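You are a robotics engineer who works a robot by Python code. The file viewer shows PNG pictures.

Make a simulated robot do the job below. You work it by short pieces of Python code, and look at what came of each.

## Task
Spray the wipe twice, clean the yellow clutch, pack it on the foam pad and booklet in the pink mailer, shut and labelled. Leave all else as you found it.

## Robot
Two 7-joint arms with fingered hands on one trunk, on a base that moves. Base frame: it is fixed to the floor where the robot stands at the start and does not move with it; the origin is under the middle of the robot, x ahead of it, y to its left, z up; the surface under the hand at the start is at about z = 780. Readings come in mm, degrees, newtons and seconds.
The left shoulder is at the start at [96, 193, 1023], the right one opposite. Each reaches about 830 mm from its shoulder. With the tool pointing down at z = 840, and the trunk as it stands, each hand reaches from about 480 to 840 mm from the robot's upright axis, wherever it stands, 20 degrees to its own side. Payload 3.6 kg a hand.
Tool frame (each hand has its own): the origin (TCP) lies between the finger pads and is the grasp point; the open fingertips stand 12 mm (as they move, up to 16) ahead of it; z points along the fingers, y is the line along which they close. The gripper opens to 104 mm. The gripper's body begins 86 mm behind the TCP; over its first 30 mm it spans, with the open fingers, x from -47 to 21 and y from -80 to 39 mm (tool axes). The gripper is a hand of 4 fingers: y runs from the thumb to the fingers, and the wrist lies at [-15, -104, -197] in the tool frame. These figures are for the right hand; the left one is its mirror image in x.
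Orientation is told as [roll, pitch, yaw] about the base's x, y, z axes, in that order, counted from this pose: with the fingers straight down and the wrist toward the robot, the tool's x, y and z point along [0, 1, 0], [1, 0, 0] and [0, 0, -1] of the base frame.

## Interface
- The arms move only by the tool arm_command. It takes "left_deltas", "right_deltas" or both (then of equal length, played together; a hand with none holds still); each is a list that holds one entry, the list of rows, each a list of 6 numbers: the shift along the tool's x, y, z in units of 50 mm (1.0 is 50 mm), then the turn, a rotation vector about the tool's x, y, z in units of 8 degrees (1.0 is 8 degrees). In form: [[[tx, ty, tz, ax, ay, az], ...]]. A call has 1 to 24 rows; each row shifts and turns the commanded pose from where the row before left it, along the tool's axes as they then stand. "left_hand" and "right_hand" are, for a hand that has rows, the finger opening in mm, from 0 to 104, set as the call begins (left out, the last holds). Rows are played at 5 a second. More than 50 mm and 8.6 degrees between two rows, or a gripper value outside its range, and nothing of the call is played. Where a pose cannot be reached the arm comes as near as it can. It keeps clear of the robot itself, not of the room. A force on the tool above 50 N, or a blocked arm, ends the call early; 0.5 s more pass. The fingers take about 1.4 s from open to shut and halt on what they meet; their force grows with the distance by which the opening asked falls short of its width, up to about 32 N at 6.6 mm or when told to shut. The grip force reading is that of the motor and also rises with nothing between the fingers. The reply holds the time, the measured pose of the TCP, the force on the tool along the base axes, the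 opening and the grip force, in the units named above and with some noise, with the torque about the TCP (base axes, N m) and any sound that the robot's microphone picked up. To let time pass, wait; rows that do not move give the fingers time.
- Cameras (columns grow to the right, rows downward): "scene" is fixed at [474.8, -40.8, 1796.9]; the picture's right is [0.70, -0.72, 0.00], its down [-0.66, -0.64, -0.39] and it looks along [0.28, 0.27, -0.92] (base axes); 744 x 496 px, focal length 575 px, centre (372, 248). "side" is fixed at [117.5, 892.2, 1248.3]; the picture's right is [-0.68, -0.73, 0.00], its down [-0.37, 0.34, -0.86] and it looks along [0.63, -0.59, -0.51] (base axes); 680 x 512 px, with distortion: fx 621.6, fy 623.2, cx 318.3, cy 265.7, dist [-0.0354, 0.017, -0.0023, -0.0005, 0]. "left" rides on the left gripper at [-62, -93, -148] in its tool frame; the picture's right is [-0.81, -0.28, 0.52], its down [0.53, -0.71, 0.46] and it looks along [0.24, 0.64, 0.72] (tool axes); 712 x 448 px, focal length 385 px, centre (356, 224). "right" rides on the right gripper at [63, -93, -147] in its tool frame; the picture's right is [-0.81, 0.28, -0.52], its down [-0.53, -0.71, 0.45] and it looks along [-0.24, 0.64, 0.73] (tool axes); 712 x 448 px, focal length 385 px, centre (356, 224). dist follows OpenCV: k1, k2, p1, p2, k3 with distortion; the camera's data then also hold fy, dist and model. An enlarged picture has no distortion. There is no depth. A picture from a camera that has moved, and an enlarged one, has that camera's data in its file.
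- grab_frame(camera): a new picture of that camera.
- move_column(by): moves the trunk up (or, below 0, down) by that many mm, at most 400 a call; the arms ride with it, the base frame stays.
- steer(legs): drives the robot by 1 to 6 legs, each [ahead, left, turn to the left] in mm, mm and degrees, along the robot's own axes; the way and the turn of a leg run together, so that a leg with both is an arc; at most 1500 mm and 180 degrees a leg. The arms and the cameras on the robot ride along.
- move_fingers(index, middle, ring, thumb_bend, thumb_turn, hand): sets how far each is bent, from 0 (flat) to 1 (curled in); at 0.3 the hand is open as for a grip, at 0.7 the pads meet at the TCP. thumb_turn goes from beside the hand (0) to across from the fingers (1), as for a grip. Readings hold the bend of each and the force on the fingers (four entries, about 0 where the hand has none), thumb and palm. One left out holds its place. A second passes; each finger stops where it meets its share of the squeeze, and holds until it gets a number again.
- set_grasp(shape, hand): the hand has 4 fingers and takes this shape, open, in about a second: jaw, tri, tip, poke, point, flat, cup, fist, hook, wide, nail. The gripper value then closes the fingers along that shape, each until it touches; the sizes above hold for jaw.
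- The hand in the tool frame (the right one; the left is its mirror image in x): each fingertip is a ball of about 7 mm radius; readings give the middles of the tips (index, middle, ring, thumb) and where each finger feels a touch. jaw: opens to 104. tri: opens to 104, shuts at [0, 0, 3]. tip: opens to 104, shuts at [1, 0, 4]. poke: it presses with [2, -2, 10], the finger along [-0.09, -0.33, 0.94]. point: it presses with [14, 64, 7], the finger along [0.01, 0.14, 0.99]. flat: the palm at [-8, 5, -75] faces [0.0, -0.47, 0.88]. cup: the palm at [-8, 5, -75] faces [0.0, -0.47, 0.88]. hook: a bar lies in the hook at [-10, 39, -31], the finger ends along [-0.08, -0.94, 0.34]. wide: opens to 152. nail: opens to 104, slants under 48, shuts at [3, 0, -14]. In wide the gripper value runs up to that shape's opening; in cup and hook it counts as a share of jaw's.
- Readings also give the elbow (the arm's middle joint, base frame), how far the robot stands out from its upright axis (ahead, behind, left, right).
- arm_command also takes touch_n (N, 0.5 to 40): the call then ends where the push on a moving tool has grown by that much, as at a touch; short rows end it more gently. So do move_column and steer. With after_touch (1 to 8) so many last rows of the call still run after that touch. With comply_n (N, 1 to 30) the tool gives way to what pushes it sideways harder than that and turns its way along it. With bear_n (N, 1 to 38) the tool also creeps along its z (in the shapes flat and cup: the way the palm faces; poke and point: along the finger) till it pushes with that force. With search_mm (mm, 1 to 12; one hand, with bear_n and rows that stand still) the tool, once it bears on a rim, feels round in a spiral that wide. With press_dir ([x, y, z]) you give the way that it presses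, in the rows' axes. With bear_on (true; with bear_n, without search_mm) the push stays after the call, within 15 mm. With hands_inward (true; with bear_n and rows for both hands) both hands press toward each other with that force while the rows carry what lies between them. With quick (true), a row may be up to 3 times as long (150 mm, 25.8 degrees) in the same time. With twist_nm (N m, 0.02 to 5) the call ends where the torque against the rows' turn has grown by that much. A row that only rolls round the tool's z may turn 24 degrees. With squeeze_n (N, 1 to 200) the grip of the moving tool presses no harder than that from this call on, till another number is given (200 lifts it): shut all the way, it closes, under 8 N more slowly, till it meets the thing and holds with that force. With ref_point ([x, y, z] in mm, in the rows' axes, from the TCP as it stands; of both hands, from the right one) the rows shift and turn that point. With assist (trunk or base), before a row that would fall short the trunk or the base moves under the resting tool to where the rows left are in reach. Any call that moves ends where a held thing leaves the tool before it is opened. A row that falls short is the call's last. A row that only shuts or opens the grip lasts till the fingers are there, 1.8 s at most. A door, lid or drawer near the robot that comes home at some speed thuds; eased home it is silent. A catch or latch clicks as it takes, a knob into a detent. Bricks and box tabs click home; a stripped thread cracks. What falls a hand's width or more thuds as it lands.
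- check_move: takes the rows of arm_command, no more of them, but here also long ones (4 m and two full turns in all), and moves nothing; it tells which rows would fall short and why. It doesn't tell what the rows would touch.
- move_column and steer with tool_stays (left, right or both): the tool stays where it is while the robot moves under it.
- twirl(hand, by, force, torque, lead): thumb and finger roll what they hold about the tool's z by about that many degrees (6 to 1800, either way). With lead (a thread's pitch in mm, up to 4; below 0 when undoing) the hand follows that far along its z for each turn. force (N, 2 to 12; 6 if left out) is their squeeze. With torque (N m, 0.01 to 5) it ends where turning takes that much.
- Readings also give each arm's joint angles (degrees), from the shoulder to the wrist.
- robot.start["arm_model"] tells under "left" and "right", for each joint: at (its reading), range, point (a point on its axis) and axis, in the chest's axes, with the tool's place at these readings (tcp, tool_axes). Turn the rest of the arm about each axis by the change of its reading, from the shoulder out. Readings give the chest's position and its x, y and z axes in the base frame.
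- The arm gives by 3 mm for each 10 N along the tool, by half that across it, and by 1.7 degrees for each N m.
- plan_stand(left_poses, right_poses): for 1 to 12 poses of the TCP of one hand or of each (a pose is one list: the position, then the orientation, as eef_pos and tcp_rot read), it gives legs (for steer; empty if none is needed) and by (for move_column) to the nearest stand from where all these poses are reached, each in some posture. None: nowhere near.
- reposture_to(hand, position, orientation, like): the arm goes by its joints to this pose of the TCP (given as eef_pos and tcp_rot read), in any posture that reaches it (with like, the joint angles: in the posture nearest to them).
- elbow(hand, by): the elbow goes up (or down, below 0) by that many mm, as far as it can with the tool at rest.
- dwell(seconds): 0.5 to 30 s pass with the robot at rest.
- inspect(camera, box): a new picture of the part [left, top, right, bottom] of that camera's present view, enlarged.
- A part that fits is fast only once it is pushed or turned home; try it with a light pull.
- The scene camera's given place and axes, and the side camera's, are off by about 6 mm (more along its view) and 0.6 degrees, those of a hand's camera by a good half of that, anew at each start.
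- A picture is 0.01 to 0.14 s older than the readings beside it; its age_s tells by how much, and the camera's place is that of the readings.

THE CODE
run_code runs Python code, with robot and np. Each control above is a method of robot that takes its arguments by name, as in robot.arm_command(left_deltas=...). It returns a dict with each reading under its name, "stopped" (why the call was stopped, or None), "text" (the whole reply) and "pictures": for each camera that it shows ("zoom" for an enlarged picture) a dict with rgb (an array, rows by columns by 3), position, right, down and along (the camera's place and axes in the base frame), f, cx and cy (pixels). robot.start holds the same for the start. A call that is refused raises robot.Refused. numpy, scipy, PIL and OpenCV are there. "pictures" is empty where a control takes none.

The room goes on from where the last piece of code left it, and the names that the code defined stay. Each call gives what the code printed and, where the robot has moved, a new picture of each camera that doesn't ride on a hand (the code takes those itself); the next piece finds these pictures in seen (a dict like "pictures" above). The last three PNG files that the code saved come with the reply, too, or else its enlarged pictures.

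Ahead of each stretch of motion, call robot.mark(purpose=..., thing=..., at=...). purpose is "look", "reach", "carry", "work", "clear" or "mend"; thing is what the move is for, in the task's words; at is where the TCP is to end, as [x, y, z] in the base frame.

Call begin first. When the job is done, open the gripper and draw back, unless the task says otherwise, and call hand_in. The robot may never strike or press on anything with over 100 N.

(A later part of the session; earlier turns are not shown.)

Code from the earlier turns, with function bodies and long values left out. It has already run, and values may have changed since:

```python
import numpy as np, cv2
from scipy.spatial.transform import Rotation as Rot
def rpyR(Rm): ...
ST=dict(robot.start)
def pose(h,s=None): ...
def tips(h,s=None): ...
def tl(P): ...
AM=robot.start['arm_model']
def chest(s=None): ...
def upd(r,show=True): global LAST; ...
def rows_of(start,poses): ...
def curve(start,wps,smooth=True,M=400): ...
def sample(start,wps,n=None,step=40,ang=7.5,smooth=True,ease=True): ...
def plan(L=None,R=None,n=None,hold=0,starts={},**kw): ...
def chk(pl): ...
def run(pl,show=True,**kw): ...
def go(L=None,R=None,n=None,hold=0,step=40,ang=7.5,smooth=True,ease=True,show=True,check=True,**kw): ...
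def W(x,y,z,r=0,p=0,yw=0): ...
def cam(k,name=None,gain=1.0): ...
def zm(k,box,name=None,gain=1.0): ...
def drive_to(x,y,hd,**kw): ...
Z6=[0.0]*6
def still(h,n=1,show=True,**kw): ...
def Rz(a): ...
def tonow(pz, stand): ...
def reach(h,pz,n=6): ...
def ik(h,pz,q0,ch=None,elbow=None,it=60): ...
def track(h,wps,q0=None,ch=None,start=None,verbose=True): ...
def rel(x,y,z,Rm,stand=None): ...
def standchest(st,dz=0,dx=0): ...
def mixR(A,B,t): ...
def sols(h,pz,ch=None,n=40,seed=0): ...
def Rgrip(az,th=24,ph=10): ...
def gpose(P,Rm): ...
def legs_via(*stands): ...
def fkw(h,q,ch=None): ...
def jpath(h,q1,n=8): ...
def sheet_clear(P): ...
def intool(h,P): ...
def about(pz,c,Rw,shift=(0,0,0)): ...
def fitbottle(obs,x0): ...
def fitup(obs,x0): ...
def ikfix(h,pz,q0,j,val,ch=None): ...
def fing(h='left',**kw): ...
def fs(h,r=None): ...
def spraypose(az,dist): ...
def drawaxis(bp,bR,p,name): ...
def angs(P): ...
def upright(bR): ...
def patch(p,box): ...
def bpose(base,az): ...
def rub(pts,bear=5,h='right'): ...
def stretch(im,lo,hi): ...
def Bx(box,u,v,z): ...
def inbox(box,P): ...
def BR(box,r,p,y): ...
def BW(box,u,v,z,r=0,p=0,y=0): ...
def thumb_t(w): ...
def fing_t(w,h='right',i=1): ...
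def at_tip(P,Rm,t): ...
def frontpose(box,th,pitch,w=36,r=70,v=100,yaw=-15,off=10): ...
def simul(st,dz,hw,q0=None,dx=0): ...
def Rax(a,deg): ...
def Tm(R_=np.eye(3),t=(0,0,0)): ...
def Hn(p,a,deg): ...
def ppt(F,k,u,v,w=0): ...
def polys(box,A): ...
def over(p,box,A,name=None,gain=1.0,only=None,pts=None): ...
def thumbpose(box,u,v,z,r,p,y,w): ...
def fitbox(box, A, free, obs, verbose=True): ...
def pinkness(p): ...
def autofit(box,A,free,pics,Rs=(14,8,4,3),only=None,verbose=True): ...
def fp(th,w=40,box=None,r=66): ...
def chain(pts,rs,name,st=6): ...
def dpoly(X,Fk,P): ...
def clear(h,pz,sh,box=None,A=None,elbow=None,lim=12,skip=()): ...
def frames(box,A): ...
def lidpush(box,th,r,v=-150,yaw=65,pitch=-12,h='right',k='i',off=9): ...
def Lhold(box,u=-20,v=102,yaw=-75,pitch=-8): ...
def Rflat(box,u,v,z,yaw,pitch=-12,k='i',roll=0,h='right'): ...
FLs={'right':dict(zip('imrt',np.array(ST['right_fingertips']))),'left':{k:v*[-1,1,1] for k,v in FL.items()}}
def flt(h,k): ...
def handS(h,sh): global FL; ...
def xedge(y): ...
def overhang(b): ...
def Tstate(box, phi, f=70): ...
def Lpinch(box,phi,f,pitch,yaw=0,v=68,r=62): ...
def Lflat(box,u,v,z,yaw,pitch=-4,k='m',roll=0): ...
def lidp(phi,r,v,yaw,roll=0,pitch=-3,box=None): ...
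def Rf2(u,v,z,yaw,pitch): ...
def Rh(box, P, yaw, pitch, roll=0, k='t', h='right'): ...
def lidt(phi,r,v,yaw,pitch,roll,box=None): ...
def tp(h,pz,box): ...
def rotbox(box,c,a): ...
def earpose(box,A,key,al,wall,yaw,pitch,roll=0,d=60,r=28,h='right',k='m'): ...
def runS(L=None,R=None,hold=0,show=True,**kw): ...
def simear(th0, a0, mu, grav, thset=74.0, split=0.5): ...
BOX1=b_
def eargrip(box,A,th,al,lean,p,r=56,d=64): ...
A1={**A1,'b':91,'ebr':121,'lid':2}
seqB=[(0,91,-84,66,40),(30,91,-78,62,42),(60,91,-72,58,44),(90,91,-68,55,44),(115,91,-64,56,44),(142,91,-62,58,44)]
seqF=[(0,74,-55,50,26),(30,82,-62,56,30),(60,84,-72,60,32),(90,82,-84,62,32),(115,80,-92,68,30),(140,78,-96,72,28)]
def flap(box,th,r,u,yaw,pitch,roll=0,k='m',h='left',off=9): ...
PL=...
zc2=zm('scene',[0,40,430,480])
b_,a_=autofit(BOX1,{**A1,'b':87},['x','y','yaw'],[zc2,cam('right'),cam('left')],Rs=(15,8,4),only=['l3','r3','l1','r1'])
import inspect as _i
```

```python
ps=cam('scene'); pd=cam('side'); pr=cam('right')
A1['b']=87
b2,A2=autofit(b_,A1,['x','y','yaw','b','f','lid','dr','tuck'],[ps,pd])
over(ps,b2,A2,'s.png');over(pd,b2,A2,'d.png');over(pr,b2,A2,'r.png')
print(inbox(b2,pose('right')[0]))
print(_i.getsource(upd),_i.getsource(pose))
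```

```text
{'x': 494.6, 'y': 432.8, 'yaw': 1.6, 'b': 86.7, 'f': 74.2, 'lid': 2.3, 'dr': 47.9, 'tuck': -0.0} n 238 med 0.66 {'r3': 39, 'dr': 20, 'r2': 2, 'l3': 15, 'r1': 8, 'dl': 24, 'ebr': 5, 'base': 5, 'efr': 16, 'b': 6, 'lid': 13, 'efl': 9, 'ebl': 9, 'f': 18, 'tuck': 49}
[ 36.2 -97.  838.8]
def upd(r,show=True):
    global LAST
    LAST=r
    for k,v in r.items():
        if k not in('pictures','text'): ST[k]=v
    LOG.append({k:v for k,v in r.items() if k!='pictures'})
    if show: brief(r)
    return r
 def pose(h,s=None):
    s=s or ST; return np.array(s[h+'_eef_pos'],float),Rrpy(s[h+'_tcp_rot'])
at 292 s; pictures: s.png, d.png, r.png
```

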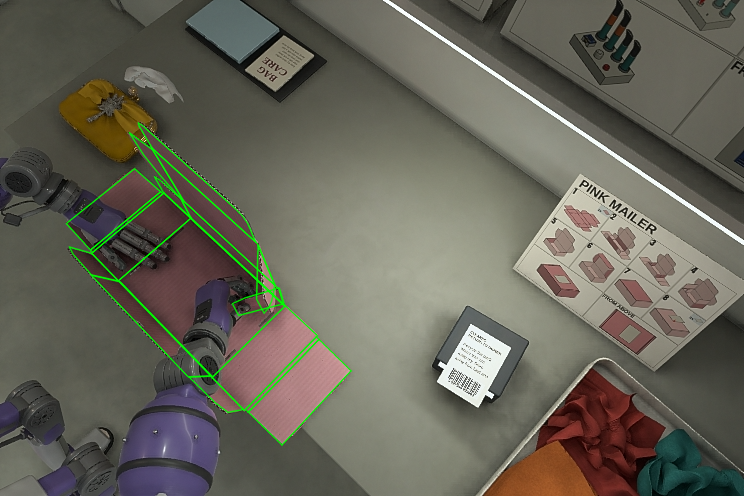

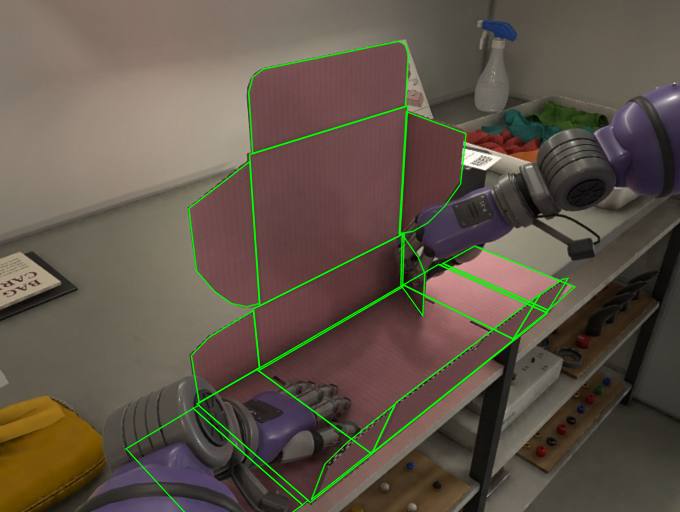

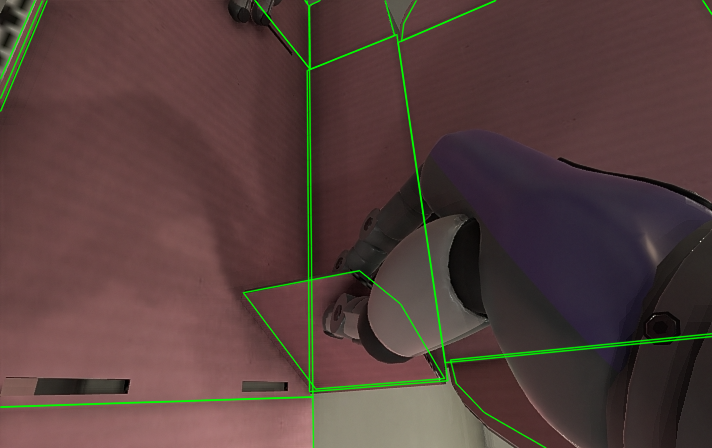

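```python
BOX1=b2; A1={**A2,'tuck':0,'lid':2}; A1['b']=91
np.set_printoptions(precision=1,suppress=True)
for pit in (-4,6):
    print('pitch',pit)
    q=np.array(ST['left_joint angles'])
    for al,wall,yaw,d,r in seqB:
        pz,A=earpose(BOX1,A1,'ebl',al,wall,yaw,pit,d=d,r=r,h='left')
        q,e,a,pts=ik('left',pz,q)
        print('B',al,pz[0],inbox(BOX1,pz[0]+pz[1]@flt('left','m')),q,round(e,1),clear('left',pz,'flat',BOX1,A,pts[3],lim=8,skip=('ebl',)))
    for al,wall,yaw,d,r in seqF:
        pz,A=earpose(BOX1,{**A1,'ebl':70},'efl',al,wall,yaw,pit,d=d,r=r,h='left')
        q,e,a,pts=ik('left',pz,q)
        print('F',al,pz[0],inbox(BOX1,pz[0]+pz[1]@flt('left','m')),q,round(e,1),clear('left',pz,'flat',BOX1,A,pts[3],lim=8,skip=('efl',)))
print(AM['left']['range'])
```

```text
pitch -4
B 0 [586.4 731.2 799.6] [121.7 196.  822.1] [ 94.6  21.3 -44.3  38.1  88.3 -82.6 -81.7] 0.0 []
B 30 [536.2 728.8 800.9] [ 81.8 197.8 823.4] [ 81.9  33.8 -42.4  69.7  87.7 -77.  -61.7] 0.0 []
B 60 [493.4 702.7 802.4] [ 48.3 176.8 824.8] [ 74.2  39.8 -42.2  89.3  83.1 -70.4 -44.7] 0.0 []
B 90 [473.1 662.1 802.1] [ 33.2 139.9 824.5] [ 71.9  39.3 -44.5  98.6  75.5 -66.8 -31.3] 0.0 []
B 115 [468.2 632.9 802.1] [ 33.7 114.5 824.5] [ 71.6  37.1 -46.4 102.4  68.4 -65.5 -21.3] 0.0 []
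B 142 [476.9 607.2 802.3] [ 44.6  90.5 824.7] [ 73.   33.  -48.  101.1  63.9 -65.7 -16.6] 0.0 []
F 0 [302.8 684.3 778. ] [-117.4  180.   800.4] [ 41.9  64.2 -40.2 137.4  51.1 -50.5   2.6] 0.0 []
F 30 [352.7 698.5 791. ] [-77.  185.2 813.5] [ 54.1  61.6 -42.3 126.3  69.7 -53.2 -15.4] 0.0 []
F 60 [400.3 691.1 795.9] [-45.1 167.8 818.3] [ 64.7  52.9 -45.1 112.7  81.1 -61.3 -32.8] 0.0 []
F 90 [434.2 670.  799.4] [-32.1 139.  821.8] [ 73.3  43.5 -48.2  99.6  87.7 -70.  -47.5] 0.0 []
F 115 [451.6 643.5 800. ] [-29.5 110.  822.5] [ 78.2  36.2 -50.6  91.2  89.5 -75.  -55.1] 0.0 []
F 140 [452.5 619.9 798.9] [-36.4  86.1 821.3] [ 79.9  32.3 -52.2  88.7  89.3 -76.4 -57. ] 0.0 []
pitch 6
B 0 [586.  733.5 817.6] [121.6 196.  822.1] [ 97.2  21.3 -48.4  44.2  81.1 -84.9 -72.6] 0.0 []
B 30 [536.  731.3 818.9] [ 82.1 198.1 823.4] [ 87.2  32.6 -46.7  71.9  80.6 -82.5 -53.7] 0.0 []
B 60 [493.1 705.8 820.3] [ 48.8 177.6 824.8] [ 81.1  37.7 -46.4  89.9  76.9 -79.1 -36.9] 0.0 []
B 90 [472.1 665.6 820.1] [ 33.2 141.3 824.5] [ 79.3  36.5 -48.3  98.2  71.3 -77.6 -24.2] 0.0 []
B 115 [467.1 635.  820.1] [ 33.7 114.5 824.5] [ 79.2  33.7 -50.1 101.   66.  -77.4 -15.2] 0.0 []
B 142 [475.1 609.7 820.3] [ 44.   91.  824.7] [ 80.5  29.6 -51.6  99.   62.7 -77.5 -11.2] 0.0 []
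F 0 [300.5 686.2 795.7] [-118.3  180.   800.1] [ 55.   59.7 -45.8 138.7  54.3 -68.5   8. ] 0.0 []
F 30 [350.7 701.  808.9] [-77.8 185.7 813.4] [ 63.8  57.2 -45.7 127.5  67.5 -69.4  -7.6] 0.0 []
F 60 [399.5 693.3 813.8] [-45.1 167.8 818.3] [ 72.3  49.2 -47.9 114.1  75.3 -74.1 -23.6] 0.0 []
F 90 [433.9 672.3 817.3] [-32.1 139.  821.8] [ 79.3  40.7 -50.8 101.9  80.4 -79.2 -38.2] 0.0 []
F 115 [452.1 646.9 818.1] [-29.  111.  822.5] [ 83.3  34.  -53.   94.   82.1 -82.2 -46.3] 0.0 []
F 140 [453.2 622.8 817. ] [-35.8  86.6 821.4] [ 84.7  30.1 -54.6  91.6  81.9 -83.2 -48.3] 0.0 []
[[-66.0, 170.0], [-23.0, 147.0], [-147.0, 147.0], [2.0, 144.0], [-164.0, 164.0], [-115.0, 115.0], [-172.0, 172.0]]
at 292 s; pictures: none, as the robot has not moved
```

```python
robot.mark(purpose='work',thing='pink mailer: hold it down by the right back ear',at=[530,337,834])
R0=pose('right'); hinge=Bx(BOX1,89,0,781.5); vax=Rz(BOX1[1])@np.array([0,1,0.])
S=[about(R0,hinge,Rax(-vax,a)) for a in (2.2,4.4)]
print(S[-1][0]-R0[0])
dn=[float(v) for v in S[-1][1].T@np.array([0,0,-1.])]
try:
    r=run({'right_deltas':[rows_of(R0,S)+[Z6]*5]},bear_n=20,press_dir=dn,bear_on=True)
    print(r['text'])
except robot.Refused as e: print('refused',e)
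```

```text
[-4.2 -0.1 -4.2]
t 293.6 stopped None base [-38.7, 540.4, 3.3] chest [17.6, 544.5, 1135.7]
  left [451.6, 626.3, 748.0] [1.9, -9.1, -72.7] F [-3.1, -1.5, 33.5] w 0.1 g 0.0 ff [9.2, 21.8, 3.0, 0.0, 0.1, 0.0] q [62.6, 34.9, -43.1, 96.5, 74.5, -60.2, -43.3] el [177.1, 910.5, 908.1]
  right [530.2, 337.7, 831.4] [-35.7, -11.3, 68.5] F [2.2, -1.2, 20.7] w 0.0 g 31.8 ff [21.4, 10.2, 4.2, 0.1, 35.0, 0.0] q [102.3, 71.5, -96.2, 111.9, 36.7, -15.2, 1.0] el [182.3, 76.4, 1080.9]
  extra {'left_mean force': [-2.84, -0.9, 33.93], 'left_still pressing with': 32, 'left_touch': [[-12.4, 96.5, -20.9], [10.9, 108.6, -17.9], [32.8, 98.0, -19.0], None], 'right_mean force': [2.49, -1.44, 18.82], 'right_still pressing with': 20, 'right_touch': [[6.6, 1.6, 4.6], [-13.8, 3.0, 3.8], [-26.3, 2.1, -2.5], [-2.3, -0.7, 2.9]], "right joints allow a turn about the tool's z of": [230.0, 0.0], 'stops so far': 1}
time: 293.6
left_eef_pos: [451.6, 626.3, 748.0]
left_tcp_rot: [1.9, -9.1, -72.7]
left_wrist_force: [-3.1, -1.5, 33.5]
left_mean force: [-2.84, -0.9, 33.93]
left_still pressing with: 32
left_moment: [-3.09, -1.27, -0.33]
left_gripper_width: 0.1
left_grasp_force: 0.0
left_shape: flat
left_bend: [0.0, 0.0, 0.0, 0.7, 0.0]
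left_finger forces: [9.2, 21.8, 3.0, 0.0, 0.1, 0.0]
left_fingertips: [[-11.6, 97.2, -24.4], [11.2, 107.8, -22.4], [33.2, 98.3, -23.9], [-40.5, 57.2, -47.8]]
left_touch: [[-12.4, 96.5, -20.9], [10.9, 108.6, -17.9], [32.8, 98.0, -19.0], -]
left_joint angles: [62.6, 34.9, -43.1, 96.5, 74.5, -60.2, -43.3]
left_elbow: [177.1, 910.5, 908.1]
right_eef_pos: [530.2, 337.7, 831.4]
right_tcp_rot: [-35.7, -11.3, 68.5]
right_wrist_force: [2.2, -1.2, 20.7]
right_mean force: [2.49, -1.44, 18.82]
right_still pressing with: 20
right_moment: [-0.05, 0.05, 0.01]
right_gripper_width: 0.0
right_grasp_force: 31.8
right_shape: jaw
right_bend: [0.7, 0.7, 0.7, 0.72, 1.0]
right_finger forces: [21.4, 10.2, 4.2, 0.1, 35.0, 0.0]
right_fingertips: [[4.3, 6.9, 5.3], [-13.9, 6.1, 4.6], [-26.8, 7.6, 0.4], [-1.4, -4.9, 3.1]]
right_touch: [[6.6, 1.6, 4.6], [-13.8, 3.0, 3.8], [-26.3, 2.1, -2.5], [-2.3, -0.7, 2.9]]
right_joint angles: [102.3, 71.5, -96.2, 111.9, 36.7, -15.2, 1.0]
right_elbow: [182.3, 76.4, 1080.9]
right joints allow a turn about the tool's z of: [230.0, 0.0]
trunk travel left (down, up): [-358.0, 178.0]
robot x, y, heading: [-38.7, 540.4, 3.3]
stands out: [592.0, 273.0, 434.0, 546.0]
chest position: [17.6, 544.5, 1135.7]
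chest axes: [[0.8561, 0.0466, -0.5146], [-0.0546, 0.9985, -0.0004], [0.5138, 0.0285, 0.8574]]
stops so far: 1
at 294 s; pictures: scene, side
```

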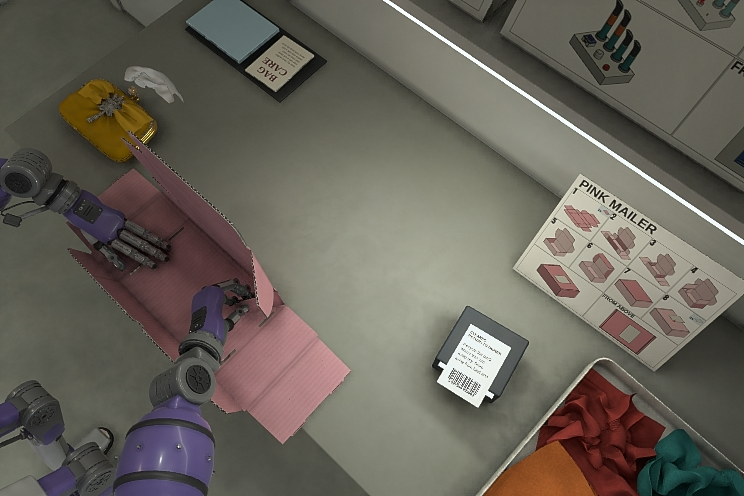

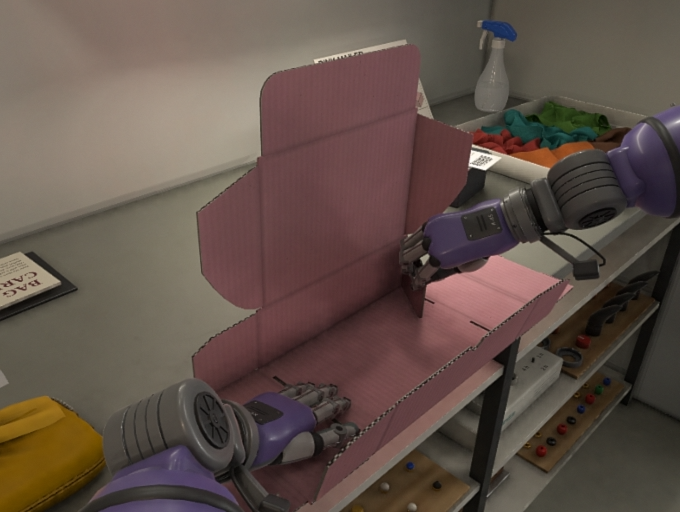

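```python
b2,A2=autofit(BOX1,A1,['x','y','yaw','b','f','lid','dr','tuck'],[seen['scene'],seen['side']])
def cmdpose(h):
    p,Rm=pose(h); F=np.array(LAST.get(h+'_mean force') or ST[h+'_wrist_force']); M=np.array(ST[h+'_moment'])
    Ft=Rm.T@F; d=Rm@(Ft*np.array([.15,.15,.3]))
    return (p-d,Rot.from_rotvec(np.radians(-1.7*M)).as_matrix()@Rm)
Lc=cmdpose('left'); print(Lc[0],rpyR(Lc[1]))
A1={**A1,'b':A2['b'],'lid':A2['lid'],'dr':A2['dr']}
seqB2=[(0,-84,66,40),(30,-78,62,42),(60,-72,58,44),(90,-68,55,44),(115,-64,56,44),(140,-60,58,44),(158,-54,58,44),(173,-48,58,44)]
def pathcheck(h,start,wps,sh,box,A,lim=8,skip=(),q0=None,ch=None,step=15):
    q=np.array(q0 if q0 is not None else ST[h+'_joint angles'],float); out=[]
    for i,pz in enumerate(sample(start,wps,ease=False,step=step,ang=4)):
        q,e,a,pts=ik(h,pz,q,ch,it=15); c=clear(h,pz,sh,box,A,pts[3],lim=lim,skip=skip)
        if c or e>2: out.append((i,np.round(inbox(box,pz[0])).tolist(),round(e),c))
    for o in out: print(o)
    print(h,'end q',q); return q
wA=[Lflat(BOX1,3,112,822,-73,-6),Lflat(BOX1,35,195,836,-78,-4),Lflat(BOX1,88,246,830,-84,-4),Lflat(BOX1,124,226,823,-84,-4)]
q=pathcheck('left',pose('left'),wA,'flat',BOX1,A1)
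for al,yaw,d,r in seqB2:
    pz,A=earpose(BOX1,A1,'ebl',al,A1['b'],yaw,-4,d=d,r=r,h='left')
    q,e,a,pts=ik('left',pz,q)
    print('B',al,[inbox(BOX1,pz[0]+pz[1]@flt('left',k)) for k in 'imrt'],q,round(e,1),clear('left',pz,'flat',BOX1,A,pts[3],lim=10))
```

```text
{'x': 500.2, 'y': 424.3, 'yaw': 1.5, 'b': 90.5, 'f': 74.0, 'lid': 2.6, 'dr': 61.5, 'tuck': -1.7} n 186 med 0.91 {'r3': 28, 'dr': 19, 'r2': 2, 'l3': 13, 'r1': 6, 'dl': 18, 'ebr': 5, 'base': 1, 'efr': 7, 'b': 6, 'lid': 14, 'efl': 9, 'ebl': 4, 'f': 15, 'tuck': 39}
[452.4 625.7 737.9] [  1.4  -3.4 -72.1]
(0, [-38.0, 195.0, 763.0], 0, ['table:m 5', 'base:m 2', 'base:r 7'])
left end q [ 97.5  20.2 -42.7  28.2  87.4 -84.9 -88.8]
B 0 [array([ 98.3, 201.9, 829.5]), array([122.3, 196. , 821.8]), array([142.2, 206.3, 826.5]), array([ 62.7, 239.4, 850.1])] [ 94.9  20.  -43.1  35.6  86.9 -82.9 -83. ] 0.0 ['ebl:i -0']
B 30 [array([ 57.6, 201.2, 831.1]), array([ 82.2, 197.9, 823.4]), array([100.9, 210.2, 828.1]), array([ 18.4, 234.8, 851.8])] [ 81.5  32.7 -41.   68.7  86.5 -77.8 -62.3] 0.0 ['ebl:i -0']
B 60 [array([ 23.9, 177.6, 832.8]), array([ 48.7, 176.8, 825.1]), array([ 66. , 191. , 829.8]), array([-18.6, 206.9, 853.4])] [ 73.5  38.7 -40.6  88.5  82.  -71.5 -45.3] 0.0 ['ebl:i -0']
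B 90 [array([  8.9, 138.9, 832.6]), array([ 33.6, 139.9, 825. ]), array([ 49.9, 155.3, 829.6]), array([-35.6, 165.2, 853.3])] [ 71.   38.1 -42.9  97.9  74.7 -68.  -32. ] 0.0 ['ebl:i -0', 'ebl:m 1']
B 115 [array([  9.4, 111.8, 832.6]), array([ 34. , 114.5, 825. ]), array([ 49.2, 131. , 829.6]), array([-36.8, 134.9, 853.3])] [ 70.6  35.9 -44.8 101.7  67.7 -66.6 -22.2] 0.0 ['ebl:i 8', 'ebl:m -0', 'ebl:r 8']
B 140 [array([ 20.1,  86.9, 832.7]), array([ 44.4,  91.4, 825.1]), array([ 58.4, 108.9, 829.7]), array([-27.7, 106.8, 853.4])] [ 71.3  32.2 -46.6 102.1  61.  -66.5 -14.2] 0.0 ['ebl:m -0', 'ebl:r 0']
B 158 [array([ 31. ,  74.2, 832.8]), array([ 54.7,  81.1, 825.2]), array([ 66.8, 100. , 829.8]), array([-18.6,  88.9, 853.5])] [ 70.9  29.8 -47.6 103.8  53.3 -66.9  -4.6] 0.0 ['ebl:m 4', 'ebl:r -0']
B 173 [array([ 42.2,  65.1, 832.9]), array([ 65.1,  74.4, 825.3]), array([ 75.2,  94.5, 829.9]), array([ -8.6,  74.6, 853.6])] [ 70.4  27.1 -48.4 104.8  45.8 -68.4   4.1] 0.0 ['b:r 4', 'ebl:m 8', 'ebl:r -0']
at 294 s; pictures: none, as the robot has not moved
```

```python
A1['dr']=48
b2,A2=autofit(BOX1,A1,['x','y','yaw','b','f','lid','dr','tuck'],[cam('scene'),cam('side')])
```

```text
{'x': 494.6, 'y': 432.7, 'yaw': 1.6, 'b': 89.6, 'f': 74.3, 'lid': 3.0, 'dr': 44.4, 'tuck': 0.0} n 241 med 0.8 {'r3': 36, 'dr': 23, 'r2': 2, 'l3': 14, 'r1': 11, 'dl': 19, 'ebr': 8, 'base': 5, 'efr': 16, 'b': 7, 'lid': 14, 'efl': 10, 'ebl': 9, 'f': 19, 'tuck': 48}
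at 294 s; pictures: none, as the robot has not moved
```

```python
A1={**A1,'b':A2['b'],'lid':A2['lid'],'dr':45}
wA=[Lflat(BOX1,3,112,822,-73,-6),Lflat(BOX1,35,197,836,-77,-4),Lflat(BOX1,86,248,830,-81,-4),Lflat(BOX1,123,228,823,-82,-4)]
robot.mark(purpose='reach',thing='pink mailer: left back ear',at=[float(v) for v in wA[-1][0]])
pl=plan(L=wA,starts={'left':Lc},step=36); chk(pl)
r=run(pl)
print('err',pose('left')[0]-wA[-1][0],rpyR(wA[-1][1]),[inbox(BOX1,t) for t in tips('left')])
pl_=cam('left'); over(pl_,BOX1,A1,'l.png')
```

```text
9 rows: every row is in reach
left fingertips at the last pose, as now bent (base frame): [[585.0, 673.0, 816.0], [610.0, 666.0, 813.0], [630.0, 679.0, 814.0], [551.0, 709.0, 837.0]]
t 295.9 stopped None base [-38.7, 540.4, 3.3] chest [19.8, 545.5, 1134.8]
  left [578.1, 769.1, 787.0] [-1.7, -2.8, -80.3] F [0.7, 0.3, -0.1] w 0.1 g 0.0 ff [0.0, 0.0, 0.0, 0.1, 0.0, 0.0] q [94.1, 22.3, -41.1, 33.5, 85.6, -84.7, -84.7] el [293.2, 854.7, 1009.6]
  right [530.6, 337.8, 831.3] [-35.5, -11.2, 68.5] F [-2.9, -0.9, 20.7] w 0.0 g 32.1 ff [20.9, 9.9, 3.8, 0.1, 36.8, 0.0] q [102.6, 71.7, -96.4, 112.2, 37.0, -15.3, 0.9] el [181.1, 74.9, 1083.8]
  extra {'right_still pressing with': 20, 'right_touch': [[6.1, 2.2, 4.0], [-13.7, 0.7, 1.8], [-26.5, 2.6, -2.0], [-1.7, -1.3, 3.3]], "left joints allow a turn about the tool's z of": [0.0, -190.0], 'stops so far': 1}
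err [ -5.2   6.8 -13.6] [  0.   -4.  -80.4] [array([ 95.5, 238.1, 816.6]), array([119.3, 231.4, 811.1]), array([139.2, 243.8, 814.8]), array([ 61.8, 274.2, 838.7])]
at 296 s; pictures: scene, side, l.png
```

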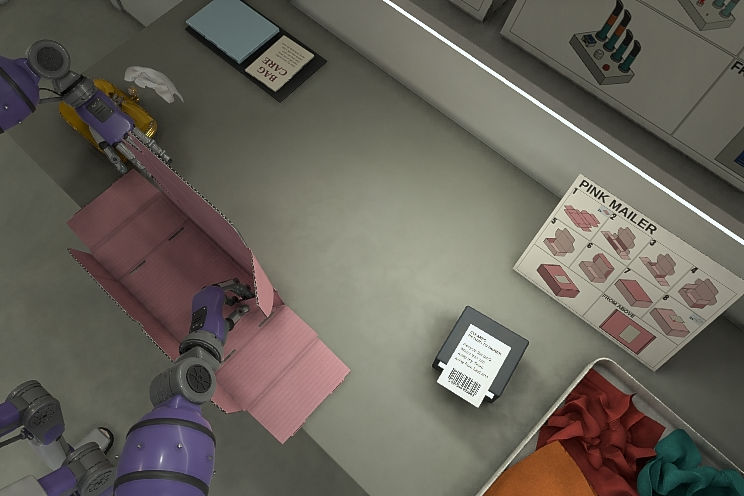

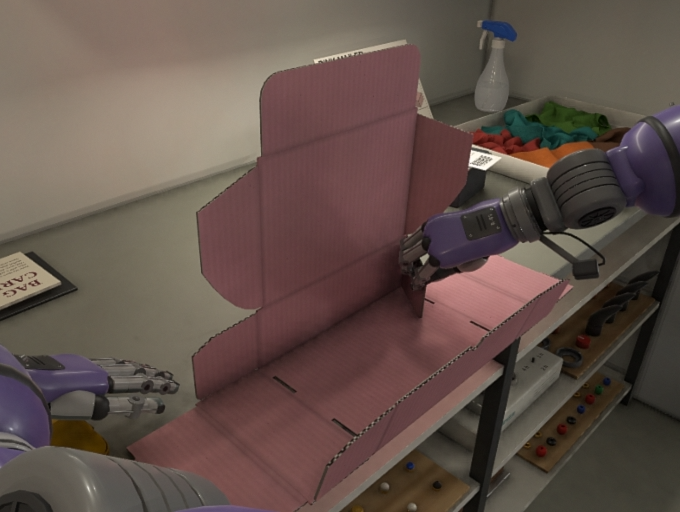

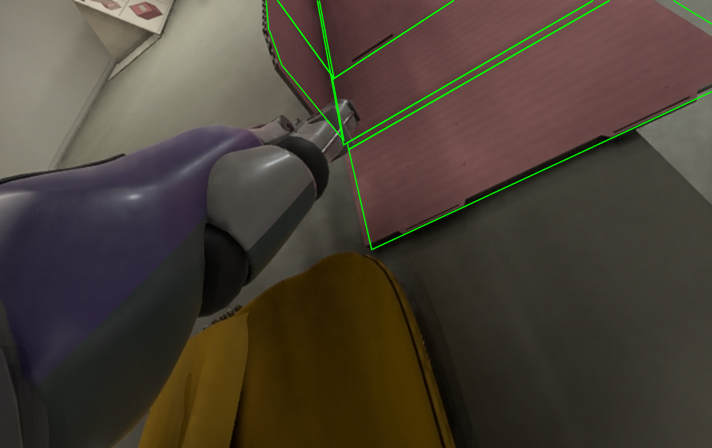

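```python
print(ST['left_fingertips'])
FLs['left']=dict(zip('imrt',[np.array(t,float) for t in ST['left_fingertips']]))
PB=[earpose(BOX1,A1,'ebl',al,A1['b'],yaw,-4,d=d,r=r,h='left')[0] for al,yaw,d,r in [(-4,-83,66,40)]+seqB2[1:]]
pre=(PB[0][0]+Rz(BOX1[1])@np.array([1,20,-2.]),PB[0][1])
robot.mark(purpose='work',thing='pink mailer: fold the left back ear in',at=[float(v) for v in PB[5][0]])
pl=plan(L=[pre]+PB[:6],step=17); chk(pl)
r=run(pl)
print([inbox(BOX1,t) for t in tips('left')])
b2,A2=autofit(BOX1,{**A1,'ebl':140},['x','y','yaw','b','f','lid'],[cam('scene'),cam('side')])
over(cam('left'),b2,A2,'l.png')
```

```text
[[-11.5, 96.6, -24.6], [11.2, 106.3, -19.3], [32.6, 97.0, -24.1], [-40.5, 57.2, -47.8]]
16 rows: every row is in reach
left fingertips at the last pose, as now bent (base frame): [[513.0, 522.0, 829.0], [539.0, 525.0, 824.0], [552.0, 545.0, 828.0], [468.0, 542.0, 848.0]]
t 299.6 stopped None base [-38.7, 540.4, 3.3] chest [19.9, 545.9, 1134.7]
  left [473.1, 613.3, 800.3] [0.3, -4.5, -57.3] F [-3.5, 14.8, 3.1] w 0.1 g 0.0 ff [0.1, 14.5, 0.0, 0.0, 0.0, 0.1] q [68.7, 32.5, -43.9, 103.6, 59.5, -66.8, -14.4] el [203.5, 898.9, 920.1]
  right [532.5, 333.9, 832.2] [-35.6, -11.0, 67.9] F [4.0, -8.7, 20.1] w 0.0 g 32.6 ff [23.5, 7.8, 2.2, 0.1, 37.1, 0.1] q [102.4, 71.7, -96.0, 111.7, 36.7, -15.5, 1.2] el [181.1, 74.9, 1083.8]
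  extra {'left_touch': [None, [10.3, 106.4, -9.4], None, None], 'right_still pressing with': 20, 'right_touch': [[6.4, 2.3, 3.8], [-13.0, 1.2, 2.3], [-25.5, 2.4, -3.1], [-1.9, -2.0, 4.2]], "left joints allow a turn about the tool's z of": [160.0, -130.0], 'stops so far': 1}
[array([ 21.6,  94.8, 832.9]), array([ 45.4, 104.9, 820.2]), array([ 60.3, 116.7, 832.1]), array([-23.9, 114.4, 852.2])]
{'x': 493.0, 'y': 422.4, 'yaw': 2.0, 'b': 90.2, 'f': 74.1, 'lid': 2.1} n 245 med 0.97 {'r3': 36, 'dr': 22, 'r2': 2, 'l3': 14, 'r1': 10, 'dl': 24, 'ebr': 7, 'base': 4, 'efr': 16, 'b': 11, 'lid': 15, 'efl': 9, 'ebl': 3, 'f': 19, 'tuck': 49, 'l1': 3, 'l2': 1}
at 300 s; pictures: scene, side, l.png
```

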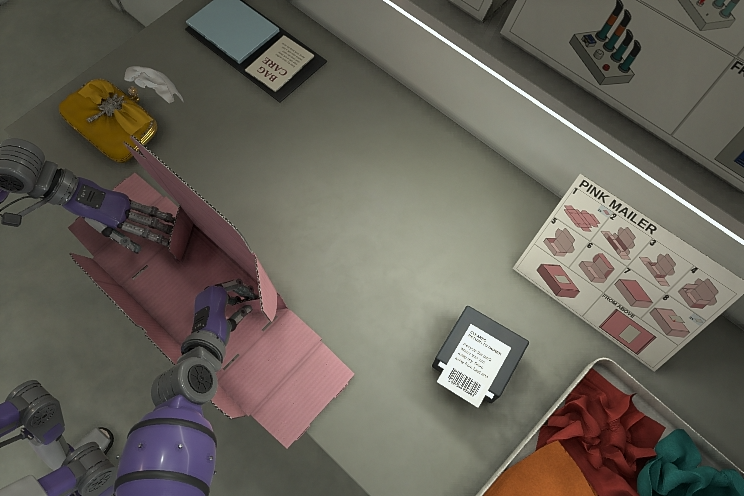

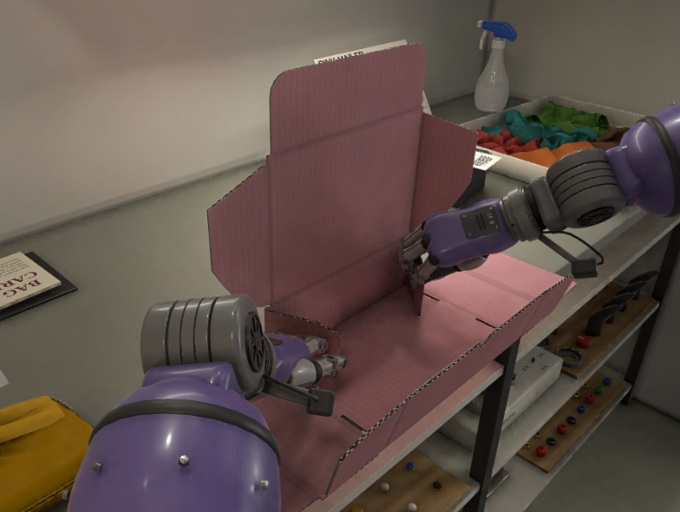

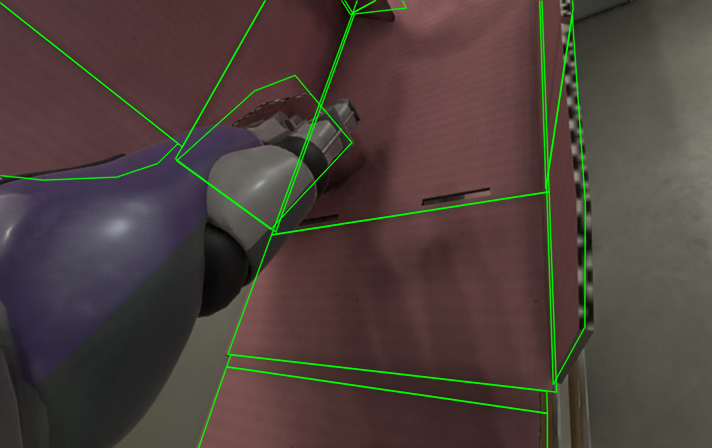

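```python
z1=zm('side',[240,270,400,390]); z2=zm('scene',[140,180,230,280])
for al in (120,):
    over(z1,b2,{**A2,'ebl':al},'a.png',gain=1.5,only=['ebl','b','base']); over(z2,b2,{**A2,'ebl':al},'b.png',gain=1.5,only=['ebl','b','base'])
over(cam('right'),b2,{**A2,'ebl':120},'r.png',gain=1.5)
print(inbox(b2,pose('right')[0]),[inbox(b2,t) for t in tips('left')])
```

```text
[ 36.5 -89.8 832.2] [array([ 24.3, 105. , 832.9]), array([ 48.1, 114.9, 820.2]), array([ 63.1, 126.6, 832.1]), array([-21.1, 124.9, 852.2])]
at 300 s; pictures: a.png, b.png, r.png
```

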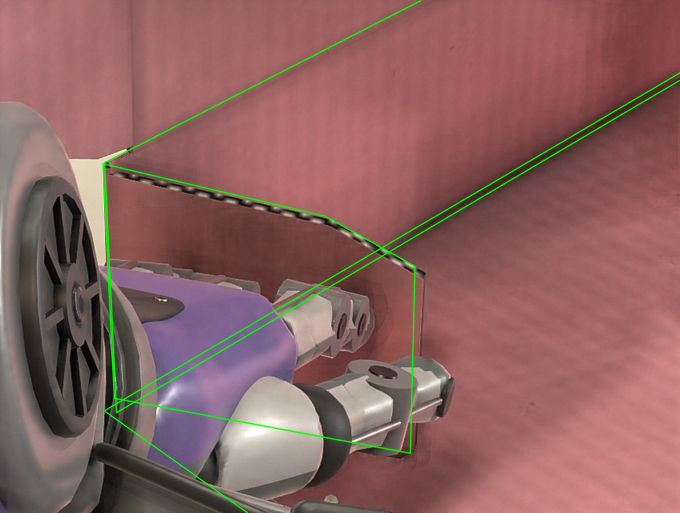

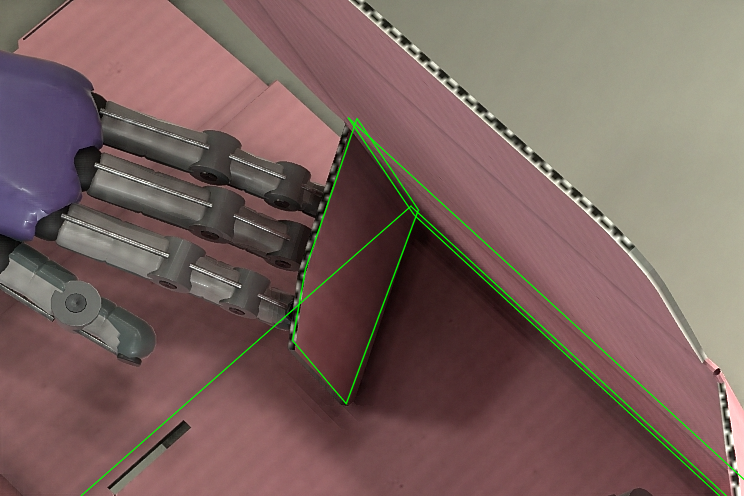

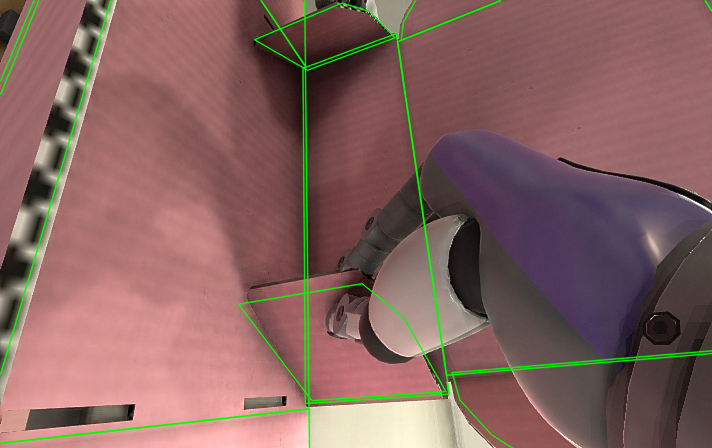

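```python
BOX1=b2; A1={**A1,'b':90,'ebl':68,'ebr':126,'lid':2.2}
back=[earpose(BOX1,A1,'ebl',al,90,yaw,-4,d=d,r=r,h='left')[0] for al,yaw,d,r in [(112,-60,48,43),(88,-63,54,43),(60,-66,64,42)]]
F0=earpose(BOX1,A1,'efl',-6,74,-55,-4,d=52,r=27,h='left')[0]
print([inbox(BOX1,F0[0]+F0[1]@flt('left',k)) for k in 'imrt'])
wC=[Lflat(BOX1,10,222,821,-64,-4),Lflat(BOX1,-75,240,812,-58,-4),Lflat(BOX1,-132,226,804,-55,-4)]
q=pathcheck('left',back[-1],wC+[F0],'flat',BOX1,A1,lim=8)
Lc=cmdpose('left'); print(Lc[0]-pose('left')[0],rpyR(Lc[1]))
S=sample(Lc,back,step=13,ease=False)+sample(back[-1],wC,step=36,ease=True)
print(len(S))
robot.mark(purpose='reach',thing='pink mailer: left front ear',at=[float(v) for v in wC[-1][0]])
pl={'left_deltas':[rows_of(Lc,S)]}; chk(pl); r=run(pl)
print('err',pose('left')[0]-wC[-1][0],rpyR(wC[-1][1]),[inbox(BOX1,t) for t in tips('left')])
b2,A2=autofit(BOX1,A1,['x','y','yaw','b','f','lid'],[cam('scene'),cam('side')])
over(cam('left'),b2,A2,'l.png');over(cam('right'),b2,A2,'r.png',gain=1.4)
```

```text
[array([-148.6,  174.5,  804.1]), array([-124.2,  179.2,  799.5]), array([-112.2,  199.4,  803.6]), array([-195.8,  191.3,  824.5])]
(18, [-193.0, 259.0, 773.0], 0, ['efl:r 7'])
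left end q [ 33.9  58.6 -33.7 139.3  46.9 -55.5   1.3]
[ 0.6 -2.3 -1.1] [  0.4  -3.5 -58.2]
14
14 rows: every row is in reach
left fingertips at the last pose, as now bent (base frame): [[330.0, 636.0, 808.0], [352.0, 650.0, 794.0], [366.0, 663.0, 806.0], [283.0, 653.0, 826.0]]
t 303.6 stopped None base [-38.7, 540.4, 3.3] chest [20.2, 544.6, 1135.5]
  left [285.1, 716.1, 774.4] [-0.1, -4.6, -53.3] F [-0.6, -1.3, 0.0] w 0.1 g 0.0 ff [0.0, 0.1, 0.1, 0.1, 0.0, 0.0] q [27.3, 71.3, -28.8, 138.0, 55.3, -42.3, -3.0] el [30.0, 1029.7, 1010.3]
  right [532.3, 334.0, 832.0] [-35.6, -11.1, 68.0] F [2.7, -6.8, 20.7] w 0.0 g 32.3 ff [23.3, 8.2, 2.6, 0.0, 37.2, 0.0] q [102.3, 71.7, -96.0, 111.9, 36.6, -15.6, 1.2] el [181.1, 74.9, 1083.8]
  extra {'right_still pressing with': 20, 'right_touch': [[5.9, 2.7, 4.4], [-13.8, 1.2, 2.4], [-26.4, 0.0, -2.6], [-2.1, -0.4, 4.0]], "left joints allow a turn about the tool's z of": [250.0, -20.0], 'stops so far': 1}
err [ 3.8 -4.5 -2.9] [  0.  -4. -53.] [array([-154.5,  217. ,  807. ]), array([-129.2,  218.5,  804.7]), array([-116.8,  241.4,  806.1]), array([-200.5,  234. ,  826.7])]
{'x': 493.0, 'y': 422.9, 'yaw': 2.0, 'b': 90.5, 'f': 74.0, 'lid': 1.6} n 268 med 0.92 {'r3': 36, 'dr': 21, 'r2': 2, 'l3': 31, 'r1': 9, 'dl': 25, 'ebr': 6, 'base': 4, 'efr': 16, 'b': 12, 'lid': 14, 'efl': 9, 'ebl': 6, 'f': 20, 'tuck': 48, 'l1': 7, 'l2': 2}
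at 304 s; pictures: scene, side, l.png, r.png
```

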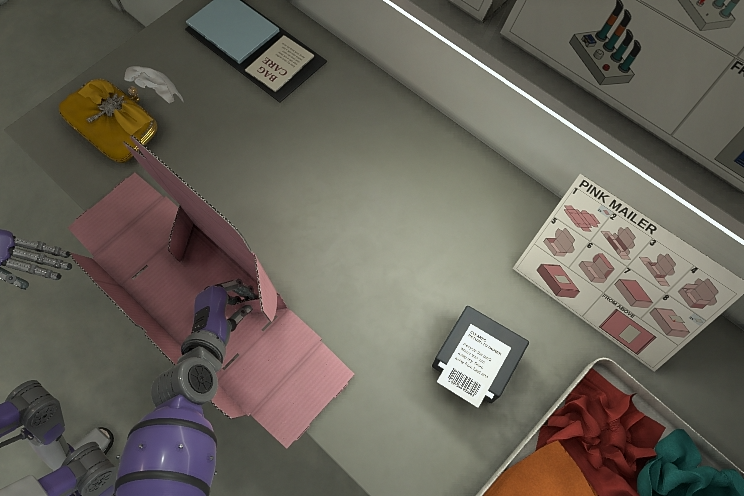

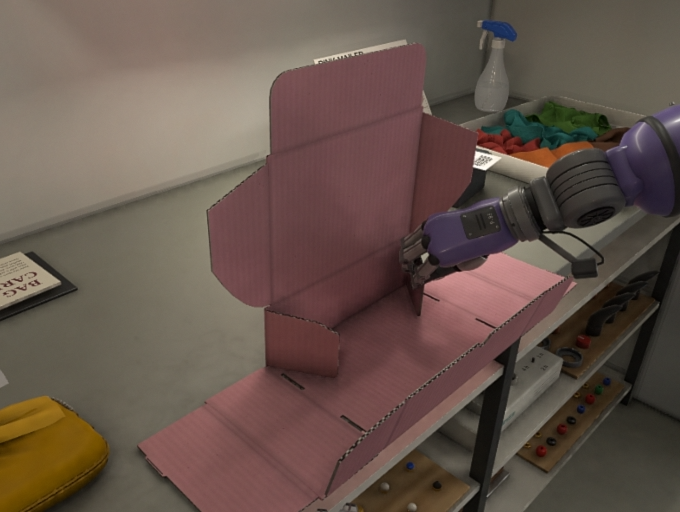

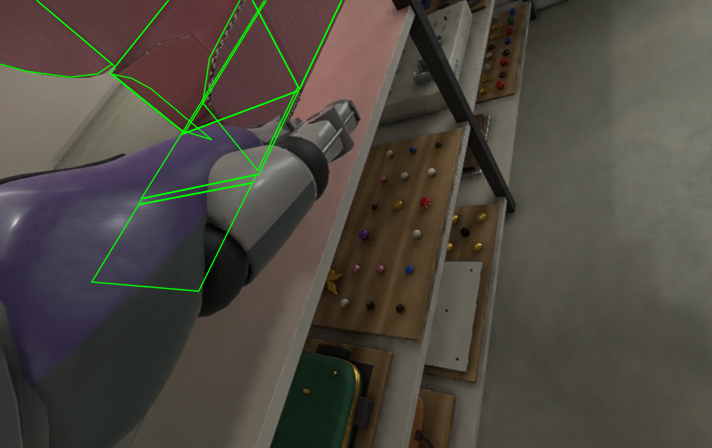

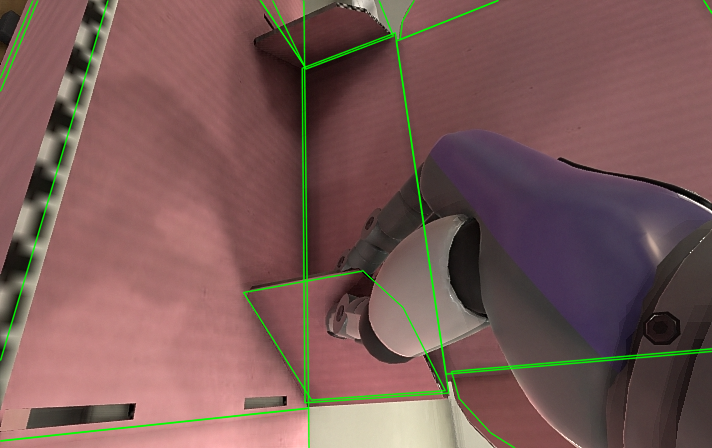

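```python
BOX1=b2; A1={**A1,'b':90.4,'ebl':122,'lid':1.7}
seqF2=[(-4,74,-55,52,27),(30,82,-62,56,30),(60,84,-72,60,32),(90,82,-84,62,32),(110,80,-90,66,30),(126,79,-93,68,29)]
PF=[]
q=np.array(ST['left_joint angles'])
for al,wall,yaw,d,r in seqF2:
    pz,A=earpose(BOX1,A1,'efl',al,wall,yaw,-4,d=d,r=r,h='left'); PF.append(pz)
    q,e,a,pts=ik('left',pz,q); print(al,inbox(BOX1,pz[0]+pz[1]@flt('left','m')),q,clear('left',pz,'flat',BOX1,A,pts[3],lim=8,skip=('efl',)))
pre=(PF[0][0]+Rz(BOX1[1])@np.array([-6,12,2.]),PF[0][1])
robot.mark(purpose='work',thing='pink mailer: fold the left front ear in',at=[float(v) for v in PF[-1][0]])
pl=plan(L=[pre]+PF,step=19); chk(pl)
r=run(pl)
print([inbox(BOX1,t) for t in tips('left')])
b2,A2=autofit(BOX1,{**A1,'efl':125,'f':80},['x','y','yaw','b','f','lid'],[cam('scene'),cam('side')])
over(zm('scene',[50,170,230,330]),b2,A2,'a.png',gain=1.3)
```

```text
-4 [-121.9  180.3  800.1] [ 33.4  58.6 -32.7 138.8  47.9 -55.4   0.3] []
30 [-76.1 184.7 813.6] [ 47.7  56.7 -35.5 127.2  65.8 -57.8 -15.5] []
60 [-45.1 167.8 818.3] [ 59.7  49.4 -39.6 113.8  77.  -64.6 -31.9] []
90 [-32.1 139.  821.8] [ 69.4  40.8 -43.6 100.6  83.7 -72.4 -46.4] []
110 [-30.1 115.9 822.3] [ 73.6  35.5 -45.9  94.3  85.  -75.9 -52. ] []
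126 [-33.6  99.8 821.8] [ 75.2  32.7 -47.2  92.   85.1 -77.1 -53.9] []
14 rows: every row is in reach
left fingertips at the last pose, as now bent (base frame): [[431.0, 536.0, 827.0], [453.0, 523.0, 823.0], [476.0, 534.0, 825.0], [404.0, 576.0, 846.0]]
t 306.9 stopped None base [-38.7, 540.4, 3.3] chest [20.2, 544.8, 1135.5]
  left [443.9, 628.5, 794.9] [-0.1, -4.0, -91.0] F [0.8, 1.7, 0.6] w 0.1 g 0.0 ff [1.2, 0.0, 0.0, 0.0, 0.0, 0.0] q [74.1, 32.5, -45.8, 92.5, 84.5, -78.0, -53.9] el [222.4, 899.6, 937.8]
  right [532.3, 334.1, 831.9] [-35.6, -11.1, 68.0] F [3.0, -5.1, 20.1] w 0.0 g 32.1 ff [23.4, 8.2, 2.5, 0.0, 37.0, 0.0] q [102.3, 71.7, -96.0, 111.9, 36.6, -15.6, 1.2] el [181.1, 74.9, 1083.8]
  extra {'left_touch': [[-17.4, 105.1, -23.8], None, None, None], 'right_still pressing with': 20, 'right_touch': [[6.1, 2.8, 3.7], [-12.8, 1.9, 2.3], [-25.3, 0.6, -3.5], [-2.5, -1.1, 3.7]], "left joints allow a turn about the tool's z of": [140.0, -130.0], 'stops so far': 1}
[array([-59.5, 113.9, 825.7]), array([-37.2, 101.7, 821.3]), array([-13.8, 109.4, 825.5]), array([-85.2, 155.6, 846.6])]
{'x': 492.9, 'y': 422.9, 'yaw': 1.9, 'b': 90.0, 'f': 77.3, 'lid': 2.4} n 239 med 0.72 {'r3': 35, 'dr': 21, 'r2': 3, 'l3': 14, 'r1': 10, 'dl': 24, 'ebr': 7, 'base': 4, 'efr': 16, 'b': 11, 'lid': 14, 'efl': 1, 'ebl': 5, 'f': 19, 'tuck': 49, 'l1': 5, 'l2': 1}
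at 307 s; pictures: scene, side, a.png
```

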